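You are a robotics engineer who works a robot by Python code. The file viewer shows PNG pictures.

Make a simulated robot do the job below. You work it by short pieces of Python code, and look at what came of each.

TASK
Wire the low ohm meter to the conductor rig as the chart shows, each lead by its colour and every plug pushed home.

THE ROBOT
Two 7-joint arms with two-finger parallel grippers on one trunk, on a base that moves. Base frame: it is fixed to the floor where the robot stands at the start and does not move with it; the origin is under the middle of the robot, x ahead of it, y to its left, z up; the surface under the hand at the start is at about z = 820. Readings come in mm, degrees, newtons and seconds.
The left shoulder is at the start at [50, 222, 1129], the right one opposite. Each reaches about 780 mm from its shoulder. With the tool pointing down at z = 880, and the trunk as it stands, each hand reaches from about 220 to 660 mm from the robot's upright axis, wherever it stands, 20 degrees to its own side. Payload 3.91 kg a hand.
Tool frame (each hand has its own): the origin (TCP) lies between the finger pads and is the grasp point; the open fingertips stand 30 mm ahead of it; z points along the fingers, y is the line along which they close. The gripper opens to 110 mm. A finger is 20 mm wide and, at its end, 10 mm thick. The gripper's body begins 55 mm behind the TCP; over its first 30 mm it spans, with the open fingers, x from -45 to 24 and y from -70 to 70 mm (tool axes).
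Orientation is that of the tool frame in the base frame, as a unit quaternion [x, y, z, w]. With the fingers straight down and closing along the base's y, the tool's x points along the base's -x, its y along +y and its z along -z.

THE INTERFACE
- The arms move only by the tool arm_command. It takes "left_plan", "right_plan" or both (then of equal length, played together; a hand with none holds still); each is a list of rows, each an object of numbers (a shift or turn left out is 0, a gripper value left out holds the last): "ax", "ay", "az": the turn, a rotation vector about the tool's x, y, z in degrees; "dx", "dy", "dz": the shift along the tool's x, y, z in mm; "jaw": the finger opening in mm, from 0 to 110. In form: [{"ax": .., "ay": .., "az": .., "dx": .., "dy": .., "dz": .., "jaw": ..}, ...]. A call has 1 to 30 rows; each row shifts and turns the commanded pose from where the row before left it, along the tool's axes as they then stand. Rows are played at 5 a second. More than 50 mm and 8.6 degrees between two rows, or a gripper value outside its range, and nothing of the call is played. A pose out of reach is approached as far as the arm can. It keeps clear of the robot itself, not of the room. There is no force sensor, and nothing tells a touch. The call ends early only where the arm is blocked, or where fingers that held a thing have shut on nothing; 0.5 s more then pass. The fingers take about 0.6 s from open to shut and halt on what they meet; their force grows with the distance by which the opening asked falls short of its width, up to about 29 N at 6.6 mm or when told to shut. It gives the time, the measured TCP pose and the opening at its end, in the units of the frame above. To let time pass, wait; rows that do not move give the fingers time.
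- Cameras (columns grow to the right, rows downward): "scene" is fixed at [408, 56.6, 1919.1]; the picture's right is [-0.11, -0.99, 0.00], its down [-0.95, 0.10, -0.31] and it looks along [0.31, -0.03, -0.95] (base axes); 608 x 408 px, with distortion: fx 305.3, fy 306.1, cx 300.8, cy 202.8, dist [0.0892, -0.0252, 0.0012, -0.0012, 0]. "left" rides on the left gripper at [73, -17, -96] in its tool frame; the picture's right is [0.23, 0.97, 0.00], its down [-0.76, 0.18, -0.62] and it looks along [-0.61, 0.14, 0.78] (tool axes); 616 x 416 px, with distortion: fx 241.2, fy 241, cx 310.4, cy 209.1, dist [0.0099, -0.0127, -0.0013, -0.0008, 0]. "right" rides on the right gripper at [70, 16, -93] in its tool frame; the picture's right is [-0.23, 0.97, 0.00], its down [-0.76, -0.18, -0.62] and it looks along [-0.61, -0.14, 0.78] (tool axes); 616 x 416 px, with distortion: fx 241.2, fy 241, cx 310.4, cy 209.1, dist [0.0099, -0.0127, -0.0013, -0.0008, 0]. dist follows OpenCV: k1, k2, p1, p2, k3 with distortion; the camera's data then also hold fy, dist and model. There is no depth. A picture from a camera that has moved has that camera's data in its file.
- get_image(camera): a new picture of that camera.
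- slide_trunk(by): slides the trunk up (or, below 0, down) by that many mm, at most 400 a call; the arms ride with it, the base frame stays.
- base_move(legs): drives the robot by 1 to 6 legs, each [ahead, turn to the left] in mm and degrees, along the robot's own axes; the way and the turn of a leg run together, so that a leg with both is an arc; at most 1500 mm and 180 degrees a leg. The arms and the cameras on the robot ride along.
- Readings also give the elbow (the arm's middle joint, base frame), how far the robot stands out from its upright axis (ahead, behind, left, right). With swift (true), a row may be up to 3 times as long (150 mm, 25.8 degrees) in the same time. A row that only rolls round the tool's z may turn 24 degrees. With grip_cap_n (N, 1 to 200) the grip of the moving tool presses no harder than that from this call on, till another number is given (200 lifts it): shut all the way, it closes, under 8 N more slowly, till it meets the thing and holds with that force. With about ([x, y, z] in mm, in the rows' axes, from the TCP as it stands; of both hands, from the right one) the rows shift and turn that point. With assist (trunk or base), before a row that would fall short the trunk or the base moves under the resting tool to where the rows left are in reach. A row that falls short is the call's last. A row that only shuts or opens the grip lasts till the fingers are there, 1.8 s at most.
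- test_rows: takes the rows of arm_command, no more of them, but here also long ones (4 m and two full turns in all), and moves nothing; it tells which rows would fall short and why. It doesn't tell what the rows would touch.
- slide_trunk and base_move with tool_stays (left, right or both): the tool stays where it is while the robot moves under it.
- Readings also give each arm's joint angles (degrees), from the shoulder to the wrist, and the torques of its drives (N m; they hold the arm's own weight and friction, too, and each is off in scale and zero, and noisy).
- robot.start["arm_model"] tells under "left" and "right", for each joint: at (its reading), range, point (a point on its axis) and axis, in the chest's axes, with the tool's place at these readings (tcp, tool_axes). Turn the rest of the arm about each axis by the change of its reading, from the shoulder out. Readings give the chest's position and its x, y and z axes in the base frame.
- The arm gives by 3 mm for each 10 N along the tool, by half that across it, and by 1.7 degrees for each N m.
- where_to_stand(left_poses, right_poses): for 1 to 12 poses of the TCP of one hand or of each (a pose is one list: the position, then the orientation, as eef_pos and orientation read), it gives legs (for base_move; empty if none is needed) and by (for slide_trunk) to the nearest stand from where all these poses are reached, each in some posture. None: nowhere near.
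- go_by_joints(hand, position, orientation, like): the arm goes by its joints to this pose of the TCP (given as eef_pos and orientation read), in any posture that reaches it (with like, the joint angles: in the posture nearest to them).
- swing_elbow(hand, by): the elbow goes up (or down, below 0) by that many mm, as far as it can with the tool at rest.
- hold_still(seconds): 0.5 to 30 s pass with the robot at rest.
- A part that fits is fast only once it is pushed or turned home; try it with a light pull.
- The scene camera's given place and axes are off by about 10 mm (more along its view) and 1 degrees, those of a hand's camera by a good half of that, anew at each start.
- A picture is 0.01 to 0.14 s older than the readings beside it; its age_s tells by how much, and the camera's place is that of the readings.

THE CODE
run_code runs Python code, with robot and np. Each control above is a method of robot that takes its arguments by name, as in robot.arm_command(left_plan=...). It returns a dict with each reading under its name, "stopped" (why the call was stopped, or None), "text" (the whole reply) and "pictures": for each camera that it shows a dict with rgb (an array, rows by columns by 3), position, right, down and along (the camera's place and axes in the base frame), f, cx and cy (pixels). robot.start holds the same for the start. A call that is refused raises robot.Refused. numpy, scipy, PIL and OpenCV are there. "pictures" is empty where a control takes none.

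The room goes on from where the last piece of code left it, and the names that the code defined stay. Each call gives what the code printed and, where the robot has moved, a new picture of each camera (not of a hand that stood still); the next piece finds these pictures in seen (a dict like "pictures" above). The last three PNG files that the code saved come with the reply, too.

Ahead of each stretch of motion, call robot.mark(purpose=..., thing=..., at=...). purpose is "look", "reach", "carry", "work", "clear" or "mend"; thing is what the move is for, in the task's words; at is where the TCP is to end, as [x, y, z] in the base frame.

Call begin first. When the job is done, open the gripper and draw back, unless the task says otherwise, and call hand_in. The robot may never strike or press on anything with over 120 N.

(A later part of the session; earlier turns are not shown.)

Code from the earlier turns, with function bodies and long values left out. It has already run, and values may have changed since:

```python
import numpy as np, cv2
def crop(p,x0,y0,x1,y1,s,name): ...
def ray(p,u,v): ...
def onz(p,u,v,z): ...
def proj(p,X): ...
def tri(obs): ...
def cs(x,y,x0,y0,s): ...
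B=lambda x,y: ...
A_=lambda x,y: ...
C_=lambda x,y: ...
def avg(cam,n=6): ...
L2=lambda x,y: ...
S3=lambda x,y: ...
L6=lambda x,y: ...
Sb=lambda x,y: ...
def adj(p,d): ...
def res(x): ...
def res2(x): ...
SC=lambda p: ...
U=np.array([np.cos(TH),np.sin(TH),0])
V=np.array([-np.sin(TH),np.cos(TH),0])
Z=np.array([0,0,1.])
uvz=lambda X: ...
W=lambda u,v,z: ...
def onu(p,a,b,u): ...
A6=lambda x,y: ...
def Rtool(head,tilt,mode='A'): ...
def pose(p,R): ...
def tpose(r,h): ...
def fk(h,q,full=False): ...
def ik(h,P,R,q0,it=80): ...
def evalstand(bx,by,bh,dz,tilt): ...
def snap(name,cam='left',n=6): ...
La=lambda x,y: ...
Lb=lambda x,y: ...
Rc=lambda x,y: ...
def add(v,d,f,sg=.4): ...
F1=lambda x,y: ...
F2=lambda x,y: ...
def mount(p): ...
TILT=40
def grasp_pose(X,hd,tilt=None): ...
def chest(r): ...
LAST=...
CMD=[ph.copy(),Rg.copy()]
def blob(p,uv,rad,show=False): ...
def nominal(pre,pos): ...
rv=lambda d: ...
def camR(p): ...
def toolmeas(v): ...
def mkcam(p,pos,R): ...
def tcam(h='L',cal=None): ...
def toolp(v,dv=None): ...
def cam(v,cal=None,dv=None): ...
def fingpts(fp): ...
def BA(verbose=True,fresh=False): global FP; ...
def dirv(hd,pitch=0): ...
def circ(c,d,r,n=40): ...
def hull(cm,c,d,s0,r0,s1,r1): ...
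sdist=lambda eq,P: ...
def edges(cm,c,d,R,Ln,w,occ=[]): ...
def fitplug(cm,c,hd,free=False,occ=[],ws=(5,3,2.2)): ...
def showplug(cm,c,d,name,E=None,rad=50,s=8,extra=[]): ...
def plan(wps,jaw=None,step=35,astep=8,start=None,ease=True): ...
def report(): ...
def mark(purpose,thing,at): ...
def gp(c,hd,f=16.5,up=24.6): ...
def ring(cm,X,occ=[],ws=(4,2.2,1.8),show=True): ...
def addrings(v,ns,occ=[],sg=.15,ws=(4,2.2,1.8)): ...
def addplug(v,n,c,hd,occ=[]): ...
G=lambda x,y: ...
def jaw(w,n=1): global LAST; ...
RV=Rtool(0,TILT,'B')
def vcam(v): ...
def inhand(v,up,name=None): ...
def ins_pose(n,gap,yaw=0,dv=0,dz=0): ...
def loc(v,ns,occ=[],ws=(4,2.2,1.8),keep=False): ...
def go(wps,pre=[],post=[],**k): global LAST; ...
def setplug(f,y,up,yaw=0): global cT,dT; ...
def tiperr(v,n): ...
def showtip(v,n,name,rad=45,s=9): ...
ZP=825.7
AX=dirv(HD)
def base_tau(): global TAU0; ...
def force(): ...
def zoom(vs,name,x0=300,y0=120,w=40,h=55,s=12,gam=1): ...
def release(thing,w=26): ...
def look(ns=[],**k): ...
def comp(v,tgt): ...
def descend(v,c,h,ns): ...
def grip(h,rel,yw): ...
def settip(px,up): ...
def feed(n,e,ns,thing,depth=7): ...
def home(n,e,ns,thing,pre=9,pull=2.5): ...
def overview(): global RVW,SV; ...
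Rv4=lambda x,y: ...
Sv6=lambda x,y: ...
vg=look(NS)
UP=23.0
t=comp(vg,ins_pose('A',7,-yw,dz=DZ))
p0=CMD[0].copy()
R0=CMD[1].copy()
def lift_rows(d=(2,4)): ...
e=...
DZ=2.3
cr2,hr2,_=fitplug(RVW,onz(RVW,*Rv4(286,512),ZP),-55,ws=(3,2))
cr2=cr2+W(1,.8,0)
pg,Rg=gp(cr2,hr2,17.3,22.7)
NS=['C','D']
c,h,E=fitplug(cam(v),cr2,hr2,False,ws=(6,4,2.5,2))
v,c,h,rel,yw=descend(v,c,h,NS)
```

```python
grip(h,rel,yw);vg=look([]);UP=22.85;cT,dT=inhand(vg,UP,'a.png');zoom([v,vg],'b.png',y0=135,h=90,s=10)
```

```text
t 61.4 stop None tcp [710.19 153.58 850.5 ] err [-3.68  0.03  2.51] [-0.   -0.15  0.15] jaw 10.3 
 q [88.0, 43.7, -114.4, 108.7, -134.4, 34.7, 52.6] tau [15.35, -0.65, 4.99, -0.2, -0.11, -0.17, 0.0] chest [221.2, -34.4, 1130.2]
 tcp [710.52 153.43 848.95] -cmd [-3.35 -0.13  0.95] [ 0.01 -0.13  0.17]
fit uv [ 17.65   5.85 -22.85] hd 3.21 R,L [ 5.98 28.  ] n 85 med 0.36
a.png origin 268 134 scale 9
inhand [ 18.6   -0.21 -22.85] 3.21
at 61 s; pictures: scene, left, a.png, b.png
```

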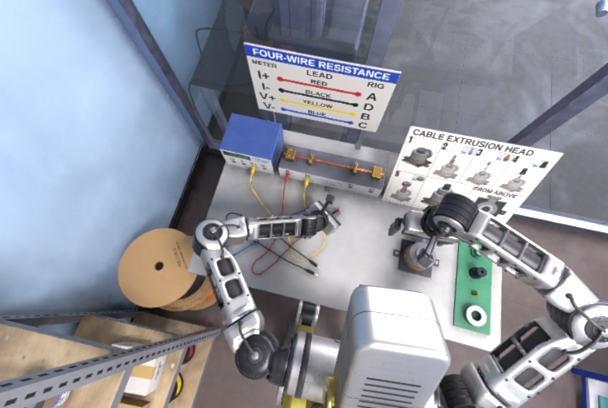

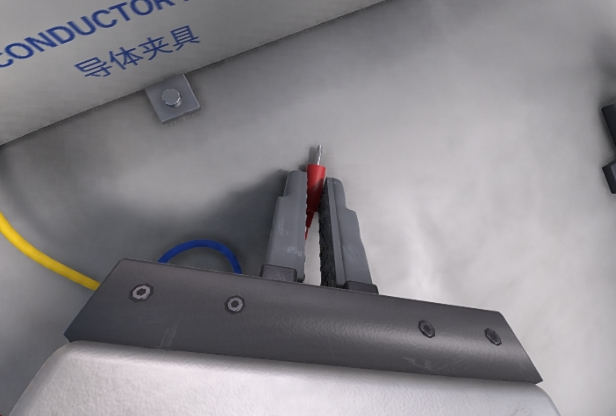

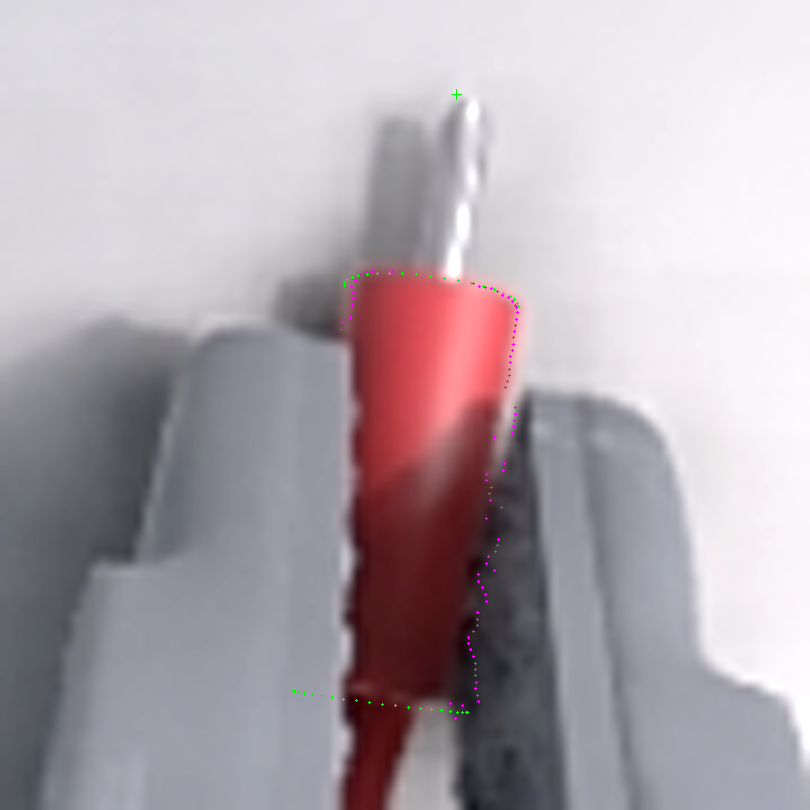

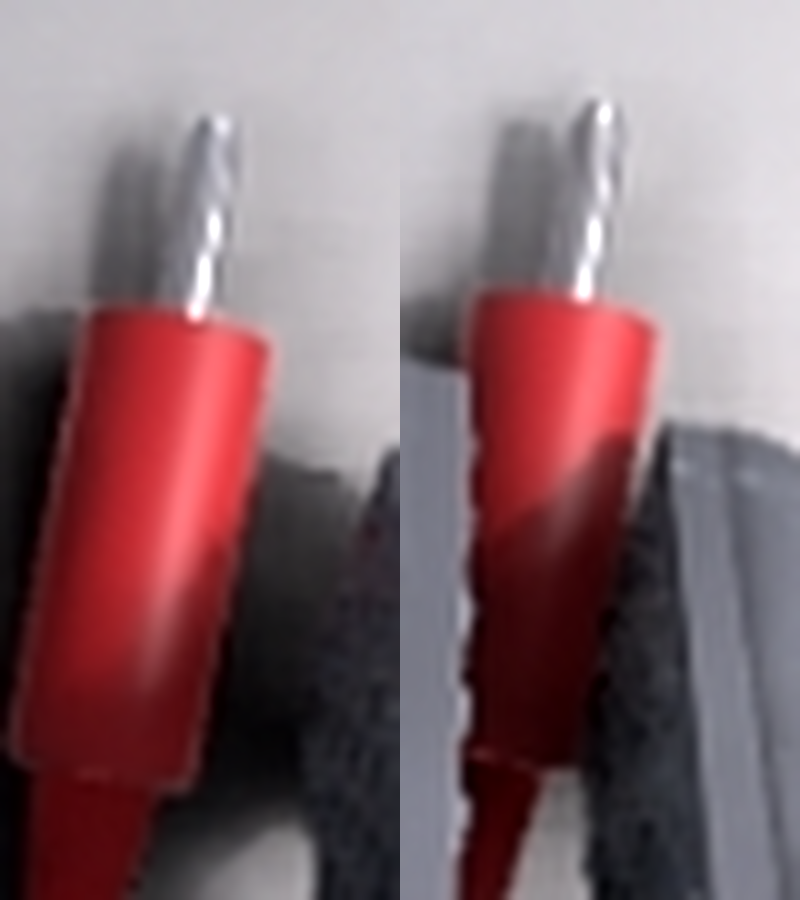

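```python
yw=settip((319.5,144.2),UP)
t=ins_pose('I+',7,-yw-.25,dz=DZ);t=(t[0]+W(1.7,-.3,0),t[1]);mark('carry','red lead, second plug to meter socket I+',t[0])
p0=CMD[0].copy();R0=CMD[1].copy()
go([(p0+Z*32+V*14,R0),(W(715,225,905),Rtool(-42,TILT,'B'))],pre=lift_rows(),step=15,astep=5)
assert LAST['left_gripper_width']>9.9
go([(W(728,360,912),Rtool(-15,TILT,'B')),(W(735,490,910),Rtool(-5,TILT,'B')),(W(748,548,892),Rtool(-14,TILT,'B')),t],step=17,astep=5)
NS=['I+','I-','V-']
v=look(NS);e=tiperr(v,'I+');showtip(v,'I+','a.png',55,8);zoom([vg,v],'b.png',y0=120,h=100,s=10)
```

```text
tip [ 46.62   0.56 -22.85] yaw 0.5373088627702809
t 63.9 stop None tcp [712.37 224.66 904.9 ] err [-2.63 -0.34 -0.1 ] [ 0.02 -0.19  0.11] jaw 10.4 
 q [95.8, 55.1, -113.2, 116.4, -130.0, 43.8, 56.9] tau [14.99, -0.58, 6.34, -0.12, -0.24, -0.46, -0.01] chest [221.6, -34.5, 1130.9]
t 68.6 stop None tcp [767.26 558.84 884.2 ] err [-2.73  0.55  1.36] [-0.11 -0.53  0.37] jaw 10.4 
 q [92.1, 71.5, -113.3, 74.1, -82.3, 29.2, -1.1] tau [14.38, -0.52, 6.13, -0.7, -0.12, -0.95, 0.08] chest [221.6, -34.5, 1130.7]
  I+ [ 0.29 -0.01  9.02] 90 0.07  I- [0.58 0.07 8.99] 90 0.09  V- [0.9  0.03 9.04] 90 0.07
 L38 dv [-0.3  -0.14  0.6  -0.03 -0.01 -0.01] chi2 1.4
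 tcp [767.31 558.31 883.92] -cmd [-2.68  0.02  1.08] [-0.13 -0.54  0.45]
tip-socket [-7.77  0.03  3.83] dir [-0.07  0.54]
a.png origin 258 124 scale 8
at 71 s; pictures: scene, left, a.png, b.png
```

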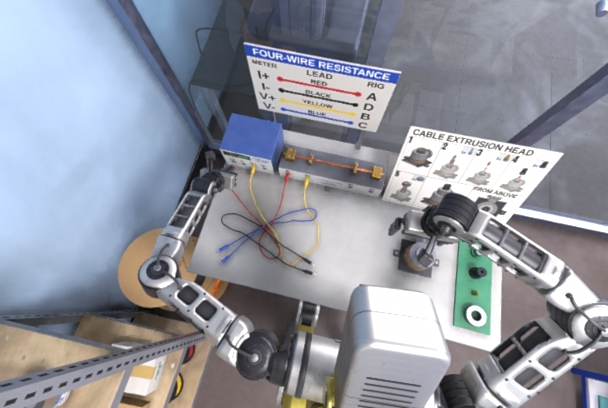

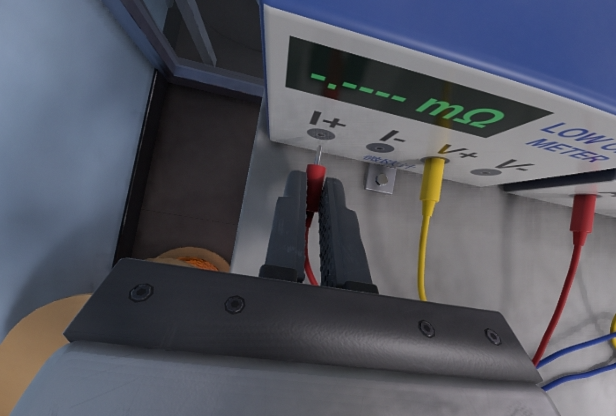

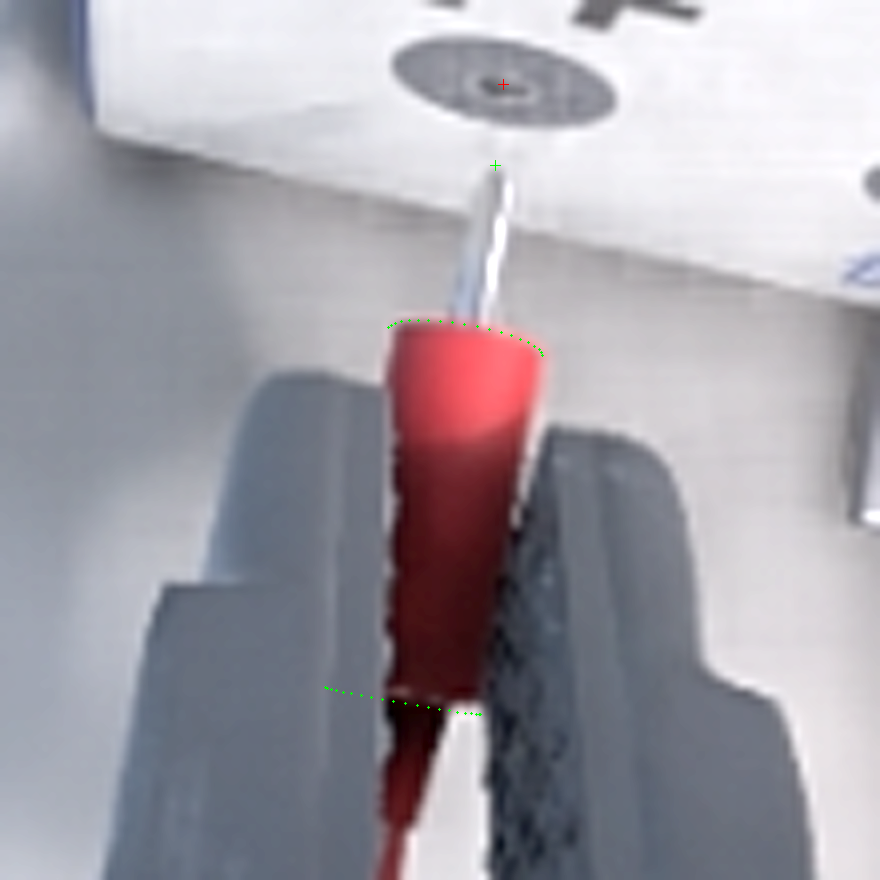

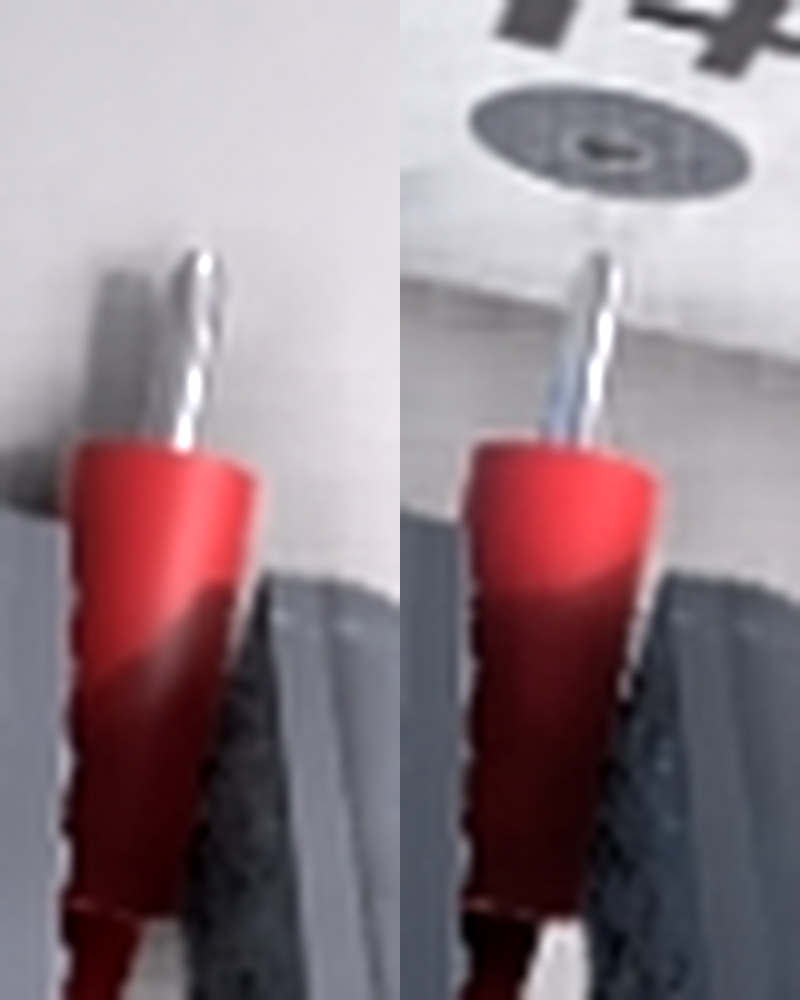

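```python
NS=['I-','V-'];DZ=2.7
v,e,F=feed('I+',e,NS,'red lead, push plug home in I+',6)
if e[0]>3:
    v,e=home('I+',e,NS,'red lead, light pull on plug in I+',7.5,3);overview()
```

```text
t 72.8 stop None tcp [779.94 558.87 883.1 ] err [-3.81  0.67  1.39] [-0.11 -0.01  0.17] jaw 10.4 
 q [90.7, 68.7, -112.1, 70.0, -79.0, 30.1, -4.3] tau [14.76, -2.9, 6.43, -0.64, 0.0, -1.3, 0.05] chest [221.1, -34.4, 1130.7]
 push N [ 4.8 -0.7 -2.3]
  I- [0.53 3.07 8.8 ] 90 0.08  V- [2.63 3.19 8.92] 90 0.08
 L39 dv [-0.61  1.12  0.27 -0.05  0.02 -0.03] chi2 4.2
 tcp [778.73 559.27 882.62] -cmd [-5.02  1.08  0.9 ] [-0.18  0.09  0.12]
tip-socket [3.41 0.71 2.  ] dir [-0.4  -0.09]
a.png origin 263 129 scale 8
t 74.3 stop None tcp [789.3  559.34 882.9 ] err [-12.25   1.23   1.19] [-0.26  1.17  0.05] jaw 10.4 
 q [89.5, 65.8, -110.9, 65.6, -76.2, 31.9, -6.9] tau [19.51, -6.89, 8.8, -1.8, -0.06, -4.42, 0.0] chest [219.4, -33.8, 1130.8]
 push N [24.5  2.  -5.5]
  I- [-1.3  -1.58  9.08] 90 0.07  V- [-2.32 -2.03  9.35] 90 0.08
 L40 dv [ 0.46  0.61  0.26 -0.04  0.01  0.04] chi2 1.7
 tcp [789.33 559.23 882.28] -cmd [-12.22   1.11   0.57] [-0.26  1.13  0.13]
tip-socket [13.58  0.63  0.83] dir [-0.39 -1.12]
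t 75.3 stop None tcp [788.89 558.99 882.6 ] err [-2.16  0.83  0.89] [0.06 0.01 0.35] jaw 10.4 
 q [89.9, 66.9, -111.3, 67.6, -78.2, 30.4, -4.9] tau [16.24, -1.91, 6.06, -0.03, 0.15, -0.98, 0.02] chest [221.7, -34.9, 1131.5]
 push N [-0.8 -2.1  1.4]
  I- [-1.11 -0.35  9.02] 90 0.09  V- [-0.83 -0.09  9.26] 90 0.09
 L41 dv [ 0.36  0.97  0.19 -0.03  0.01 -0.02] chi2 2.6
 tcp [788.77 559.04 882.26] -cmd [-2.27  0.88  0.55] [0.03 0.04 0.36]
tip-socket [13.47  0.75  1.69] dir [-0.16 -0.04]
at 75 s; pictures: scene, left, a.png, b.png, c.png
```

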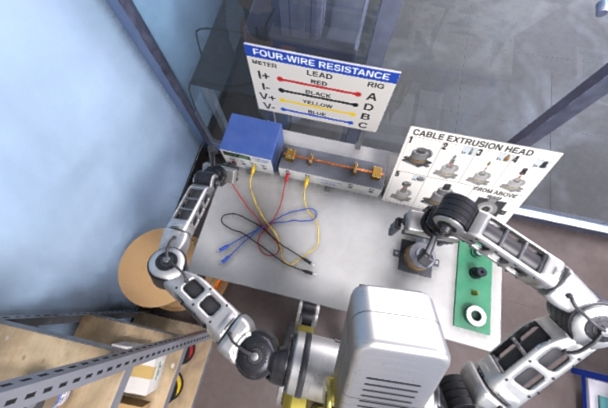

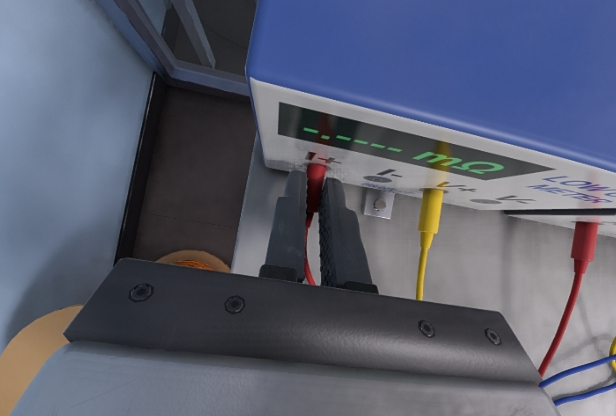

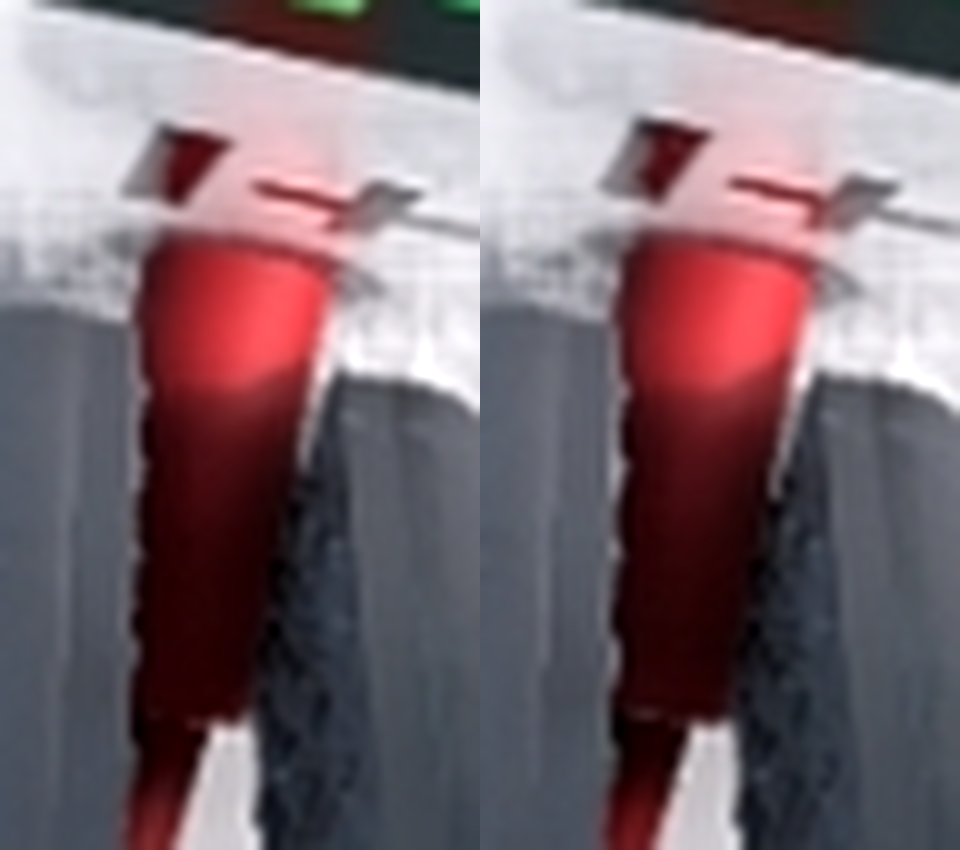

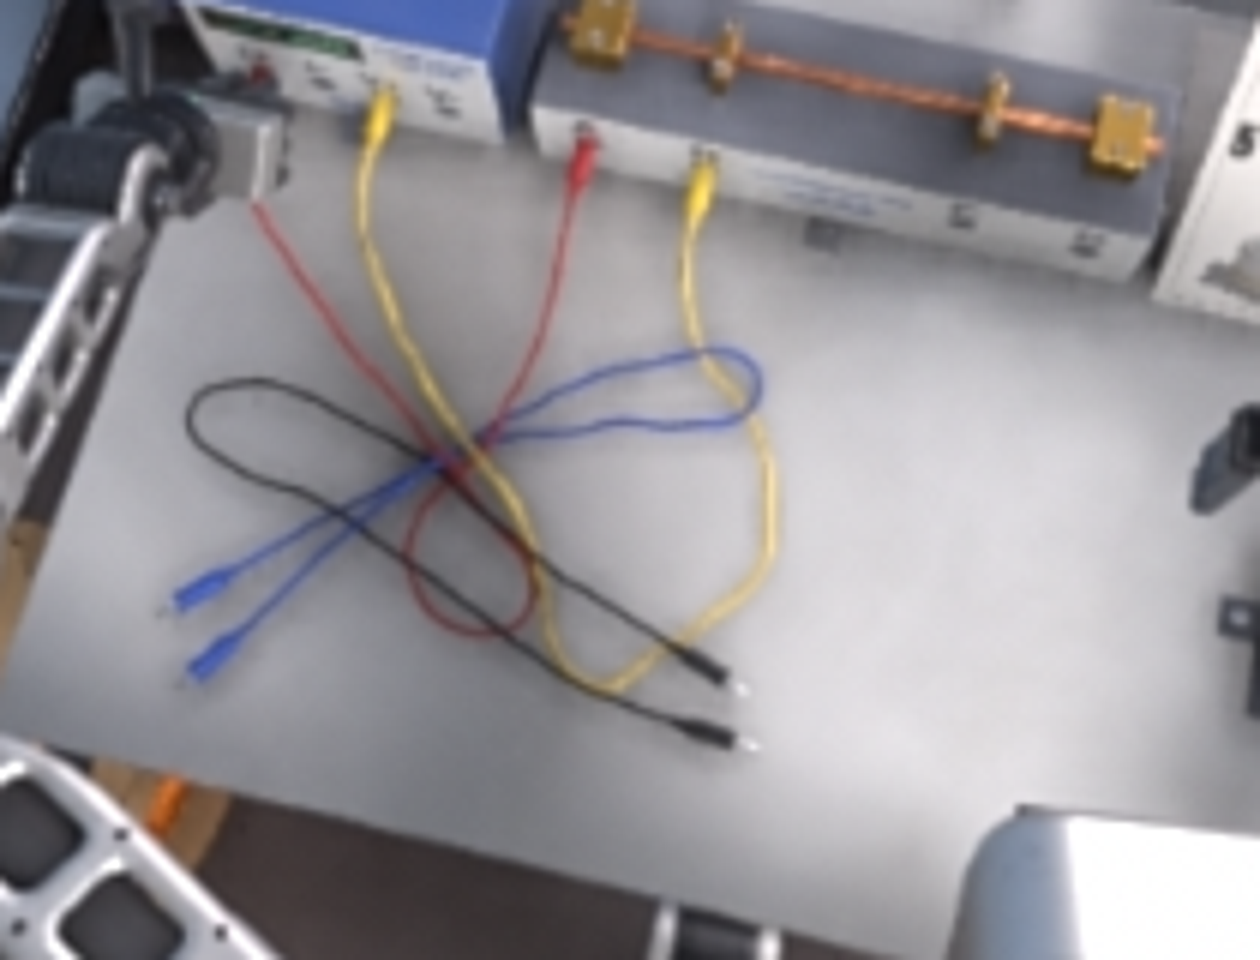

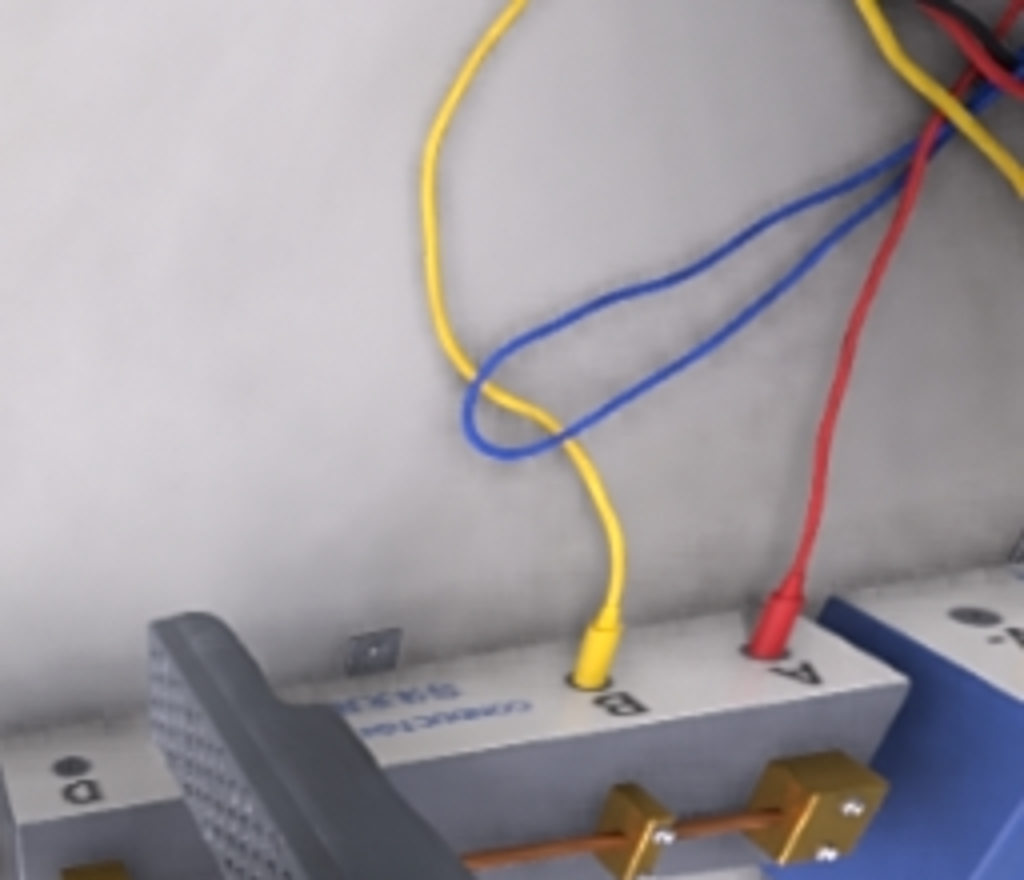

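```python
go([(CMD[0]-AX*1.3,CMD[1])]);force();v=look(NS);e=tiperr(v,'I+');assert e[0]>13.1
ck1=onz(SV,*Sv6(706,664),ZP);a=onz(SV,*Sv6(742,690),ZP)-onz(SV,*Sv6(678,648),ZP);hk1=np.degrees(np.arctan2(a[1],a[0]))
ck2=onz(SV,*Sv6(711,734),ZP);a=onz(SV,*Sv6(755,747),ZP)-onz(SV,*Sv6(676,724),ZP);hk2=np.degrees(np.arctan2(a[1],a[0]));print(uvz(ck1),hk1,uvz(ck2),hk2)
release('red lead, plug in I+',26)
pg,Rg=gp(ck1,hk1,17.3,22.7);mark('reach','black lead, first plug',pg)
mid=(W(660,320,925),Rtool(-90,TILT,'B'));w1=(W(760,520,922),Rtool(-30,TILT,'B'))
print(robot.test_rows(left_plan=plan([w1,mid,(pg+Z*30,Rg),(pg,Rg)],step=40))['text'])
go([w1,mid],step=40)
vm=look(['C','D'])
c,h,E=fitplug(cam(vm),ck1,hk1,True,ws=(7,4,2.5,2));showplug(cam(vm),c,dirv(h),'a.png',E,60,8)
```

```text
t 75.6 stop None tcp [788.86 559.09 882.6 ] err [-0.89  0.92  0.89] [ 0.02 -0.14  0.2 ] jaw 10.4 
 q [89.9, 67.0, -111.3, 67.7, -78.3, 30.2, -4.8] tau [14.58, -0.75, 6.21, 0.01, 0.12, -0.55, -0.05] chest [221.8, -34.9, 1131.5]
 push N [-4.  -2.2  2.2]
  I- [-0.43 -0.71  9.06] 90 0.09  V- [-1.15 -1.36  9.25] 90 0.1
 L42 dv [ 0.14  0.21  0.3  -0.04  0.01  0.06] chi2 0.9
 tcp [788.85 559.02 882.  ] -cmd [-0.9   0.85  0.28] [-0.07 -0.14  0.33]
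tip-socket [13.62  0.67  1.58] dir [-0.19  0.14]
[529.55 205.48 825.7 ] -128.64356310413646 [491.86 193.89 825.7 ] -111.46912800944955
t 77.0 stop None tcp [777.23 557.83 904.9 ] err [-2.52 -0.38  1.19] [0.03 0.01 0.1 ] jaw 26.7 
 q [93.5, 70.5, -111.2, 72.5, -81.9, 33.2, -2.1] tau [14.61, -1.34, 6.39, -0.85, 0.05, -0.72, -0.01] chest [221.4, -35.0, 1131.5]
every row is in reach
t 79.5 stop None tcp [657.88 320.23 925.3 ] err [-2.12  0.23  0.3 ] [-0.13 -0.02 -0.18] jaw 26.7 
 q [91.8, 74.7, -103.5, 102.8, -58.0, 52.5, -58.9] tau [11.87, -1.33, 6.61, -0.15, 0.38, -0.52, 0.01] chest [221.4, -35.0, 1131.5]
 tcp [658.03 319.36 924.33] -cmd [-1.97 -0.64 -0.67] [-0.06 -0.08 -0.12]
fit uv [529.96 206.06 825.7 ] hd -127.38 R,L [ 5.77 26.94] n 92 med 0.05
a.png origin 402 117 scale 8
at 79 s; pictures: scene, left, a.png
```

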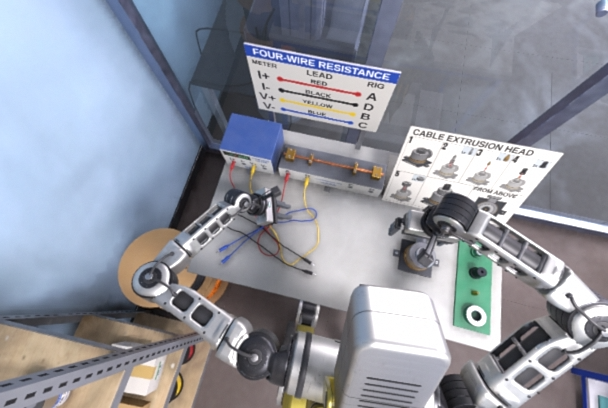

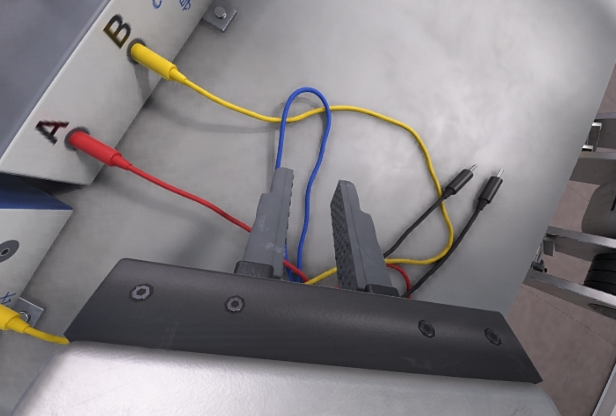

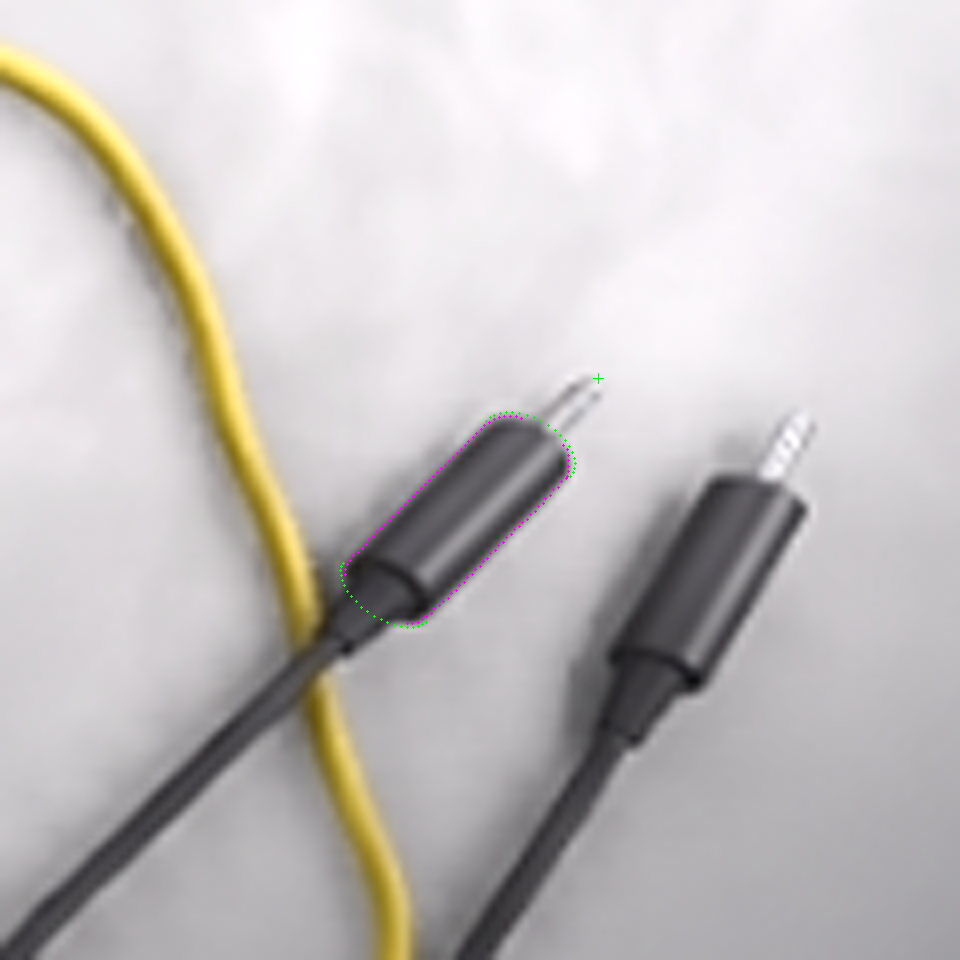

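```python
ck1,hk1=c,h;ck2,hk2,_=fitplug(cam(vm),ck2,hk2,True)
pg,Rg=gp(ck1,hk1,17.3,22.7)
go([(W(570,250,898),Rtool(-118,TILT,'B')),comp(vm,(pg+Z*30,Rg))],step=35)
v=look([]);c,h,E=fitplug(cam(v),ck1,hk1,True,ws=(6,4,2.5,2));showplug(cam(v),c,dirv(h),'a.png',E)
fitplug(cam(v),ck2,hk2,True)
def two(v1,c1,h1,v2,c2,h2):
    ns=[np.cross(c-cam(v)['position'],dirv(h)) for v,c,h in((v1,c1,h1),(v2,c2,h2))];d=np.cross(*ns);d/=np.linalg.norm(d);d*=np.sign(d@dirv(h2))
    print('pitch',np.degrees(np.arcsin(d[2])),tri([(cam(v1),*proj(cam(v1),c1)[0]),(cam(v2),*proj(cam(v2),c2)[0])]))
two(vm,ck1,hk1,v,c,h)
```

```text
fit uv [494.48 195.07 825.7 ] hd -113.77 R,L [ 5.76 27.22] n 92 med 0.06
t 81.1 stop None tcp [535.8  222.04 880.2 ] err [-1.58 -1.07  1.13] [-0.17 -0.25  0.14] jaw 26.7 
 q [86.8, 69.4, -108.2, 118.9, -60.6, 55.7, -76.6] tau [10.83, 0.64, 5.52, 0.31, 0.4, -0.15, 0.04] chest [221.4, -35.0, 1131.3]
 tcp [535.49 221.77 879.49] -cmd [-1.89 -1.34  0.42] [-0.12 -0.34  0.2 ]
fit uv [529.15 203.66 825.7 ] hd -127.71 R,L [ 5.79 27.55] n 125 med 0.07
a.png origin 258 134 scale 8
fit uv [493.3  192.42 825.7 ] hd -113.44 R,L [ 5.76 27.27] n 103 med 0.1
pitch -0.946443295844246 (array([565.89,  20.79, 822.52]), [0.6, 0.6])
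at 81 s; pictures: scene, left, a.png
```

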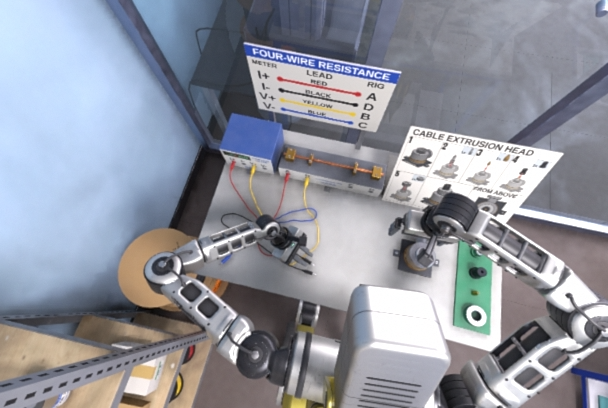

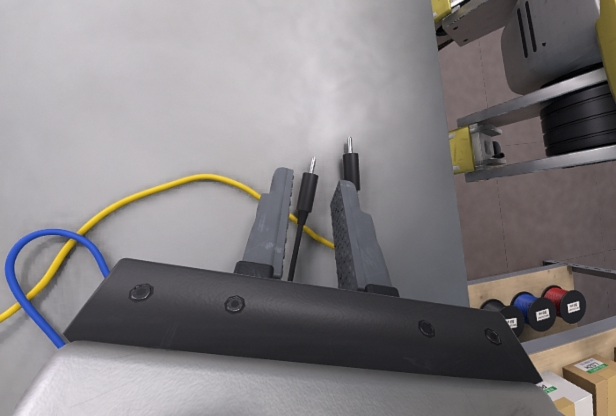

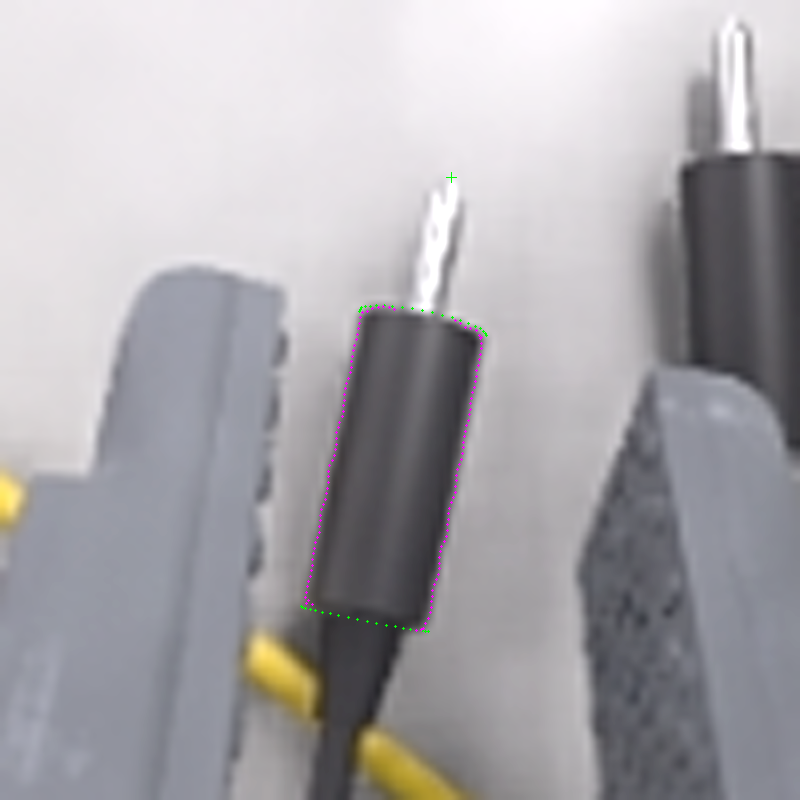

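```python
def descend(v,c,h,ns,extra=0):
    base_tau();pg,Rg=gp(c,h,17.3,22.7-extra);t=comp(v,(pg,Rg));go([(t[0]+Z*12,t[1]),t],step=12);force()
    v=look(ns);c,h,E=fitplug(cam(v),c,h,True);tp,tR=toolp(v);rel=RV@tR.T@(c-tp);yw=np.degrees((RV@tR.T@dirv(h))[1]);print('rel',rel,'yaw',yw)
    print('as if touching:',end=' ');fitplug(vcam(v),np.r_[rel[:2],-22.8],yw,True);return v,c,h,rel,yw
vh=v;v,c,h,rel,yw=descend(v,c,h,[],.7);zoom(['L29',v],'a.png',x0=295,w=55,y0=135,h=100,s=10)
```

```text
t 82.2 stop None tcp [534.2  220.85 849.4 ] err [-2.39 -0.54  2.12] [-0.38  0.09  0.27] jaw 26.0 
 q [84.6, 66.8, -111.8, 115.8, -60.3, 52.0, -80.6] tau [9.98, -0.16, 4.96, -0.39, -0.01, -0.7, 0.02] chest [220.9, -34.4, 1130.1]
 push N [ 1.9 -3.  -5.3]
 tcp [534.1  220.19 848.45] -cmd [-2.49 -1.19  1.17] [-0.42  0.08  0.32]
fit uv [529.16 203.86 825.7 ] hd -127.7 R,L [ 5.78 27.14] n 150 med 0.07
rel [ 16.88   0.65 -22.87] yaw -0.11238777047553619
as if touching: fit uv [ 15.63   6.08 -22.8 ] hd -0.04 R,L [ 5.78 27.36] n 150 med 0.07
at 82 s; pictures: scene, left, a.png
```

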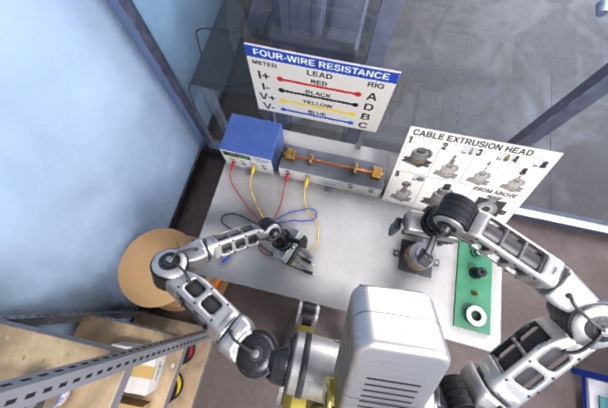

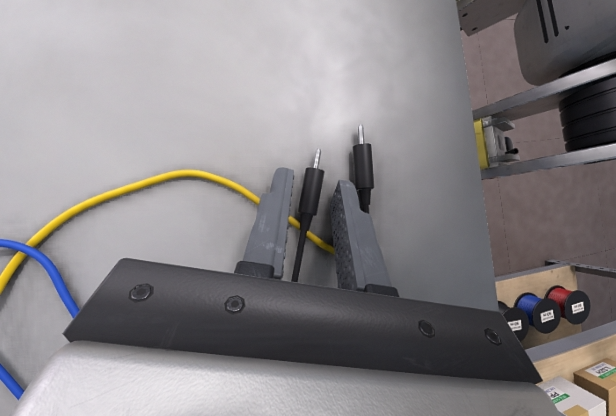

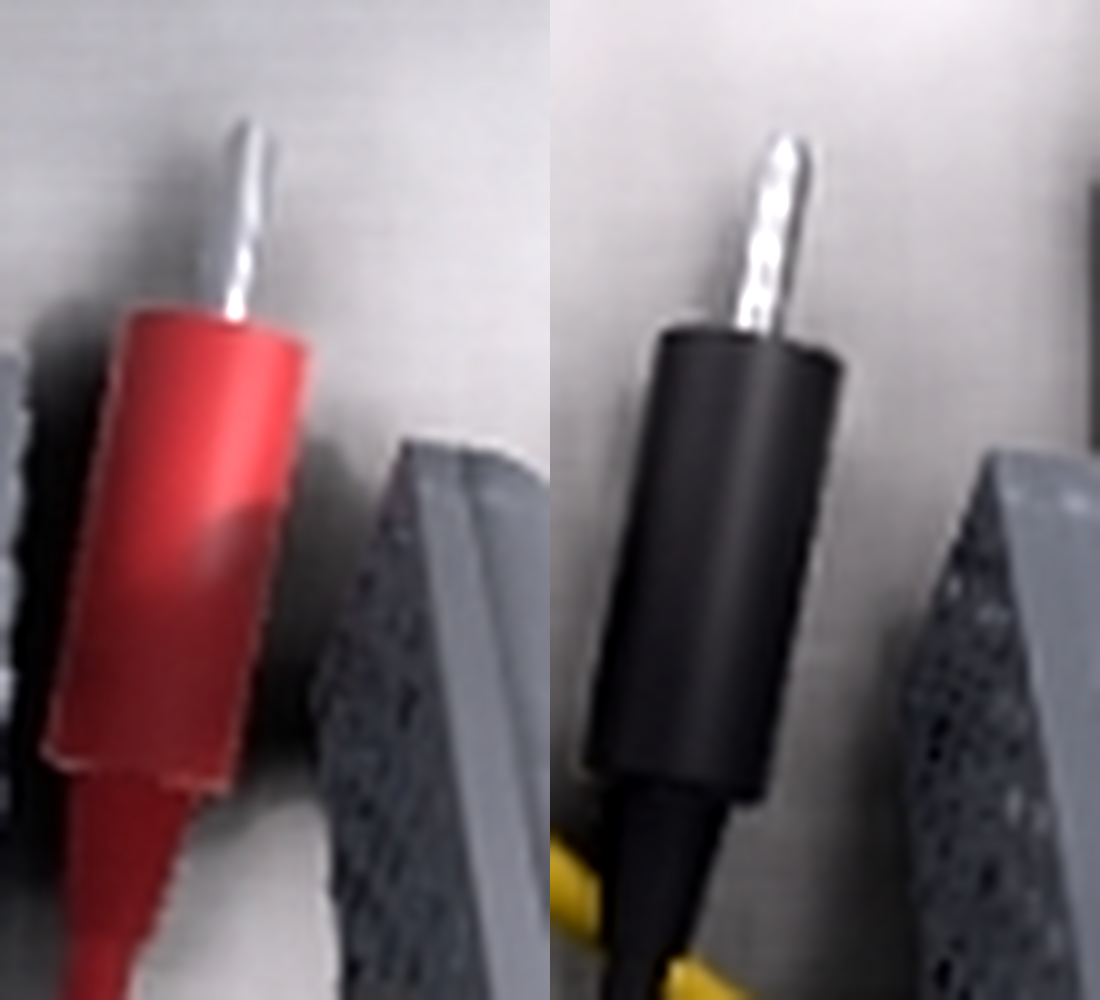

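```python
def grip(h,rel,yw,up=0):
    go([(CMD[0]+Z*up+np.cross(Z,dirv(h))*(rel[1]-.1-np.radians(yw)*17),rv([0,0,yw])@CMD[1])],post=[{'jaw':0}])
grip(h,rel,yw,.6);vg=look([]);UP=22.85;zoom([v,vg],'b.png',y0=135,h=90,s=10)
```

```text
t 82.9 stop None tcp [535.04 219.66 848.6 ] err [-2.11 -1.54  0.72] [-0.03  0.18 -0.13] jaw 10.5 
 q [84.8, 66.1, -111.7, 115.4, -60.5, 52.5, -80.4] tau [10.19, 0.11, 4.71, 0.81, 0.18, -0.01, 0.08] chest [221.2, -34.4, 1129.9]
 tcp [535.58 218.74 847.91] -cmd [-1.57 -2.46  0.03] [-0.02  0.13 -0.1 ]
at 83 s; pictures: scene, left, b.png
```

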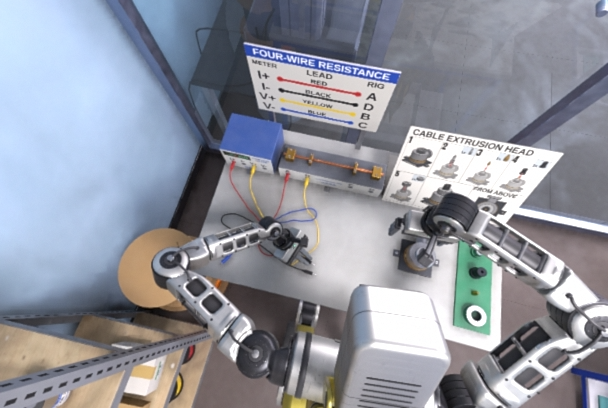

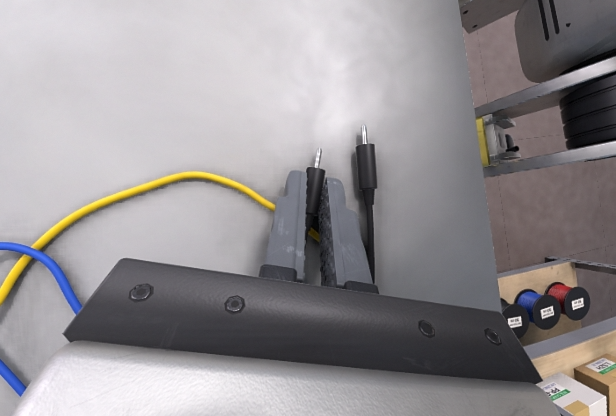

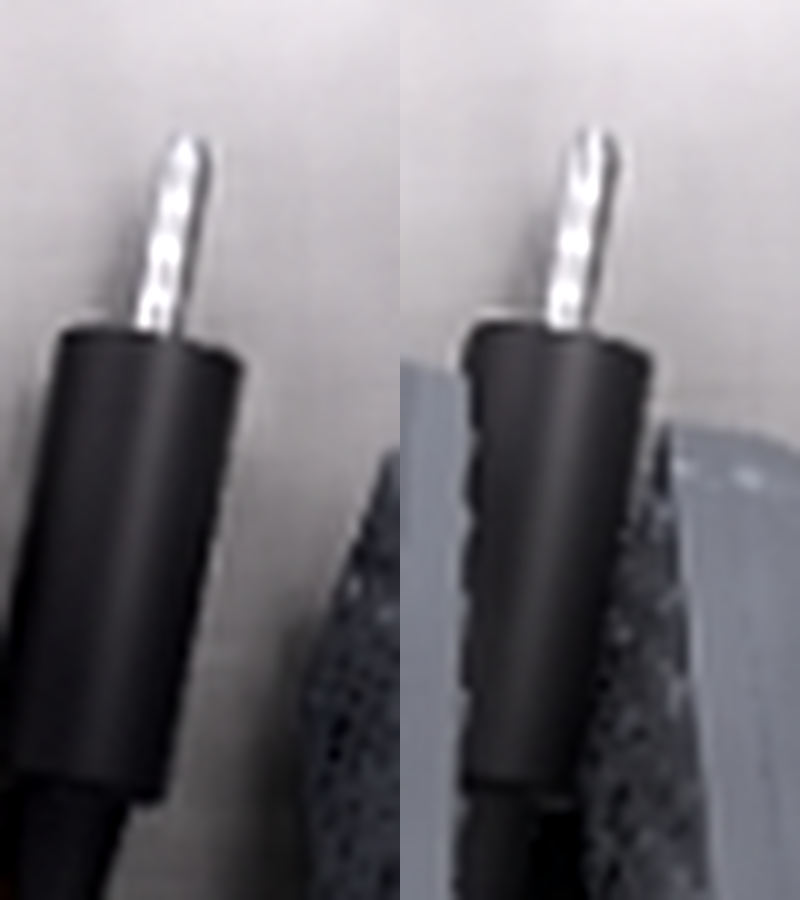

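```python
yw=settip((319.2,146.9),UP);DZ=2.5
t=ins_pose('I-',7,-yw-.25,dz=DZ);t=(t[0]+W(2,-.3,-.7),t[1]);mark('carry','black lead, first plug to meter socket I-',t[0])
p0=CMD[0].copy();R0=CMD[1].copy();RB=lambda h:Rtool(h,TILT,'B')
go([(p0+Z*28+U*10,R0),(W(605,212,900),RB(-104)),(W(690,245,912),RB(-74))],pre=lift_rows(),step=16,astep=5)
assert LAST['left_gripper_width']>9.9
go([(W(735,320,916),RB(-45)),(W(740,420,916),RB(-18)),(W(745,500,912),RB(-14)),(W(757,518,892),RB(-19)),t],step=17,astep=5)
NS=['I-','V-']
v=look(NS);e=tiperr(v,'I-');showtip(v,'I-','a.png',55,8);zoom([vg,v],'b.png',y0=120,h=100,s=10)
```

```text
tip [ 44.93   0.44 -22.85] yaw 0.32941016212785024
t 86.6 stop None tcp [688.61 244.83 912.4 ] err [-1.39 -0.17  0.4 ] [-0.21 -0.16  0.02] jaw 10.4 
 q [97.5, 64.2, -113.2, 110.2, -80.9, 34.2, -17.7] tau [13.5, -1.88, 6.58, -0.33, 0.12, -0.87, 0.01] chest [220.9, -34.8, 1129.9]
t 91.1 stop None tcp [770.44 515.52 883.7 ] err [-1.38 -2.52  1.36] [-0.03 -0.11  0.11] jaw 10.4 
 q [93.4, 70.3, -114.9, 81.1, -95.6, 29.4, 15.1] tau [14.87, -1.19, 6.4, -0.64, -0.17, -0.65, 0.06] chest [221.8, -35.7, 1132.6]
  I- [-1.67  1.    9.02] 90 0.07  V- [-1.76  0.68  9.  ] 90 0.08
 L47 dv [ 0.45  1.55 -0.68  0.04  0.01  0.07] chi2 6.8
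 tcp [770.08 517.12 881.9 ] -cmd [-1.74 -0.91 -0.44] [ 0.03 -0.05  0.23]
tip-socket [-6.72 -1.02  1.4 ] dir [-0.29  0.05]
a.png origin 258 126 scale 8
at 91 s; pictures: scene, left, a.png, b.png
```

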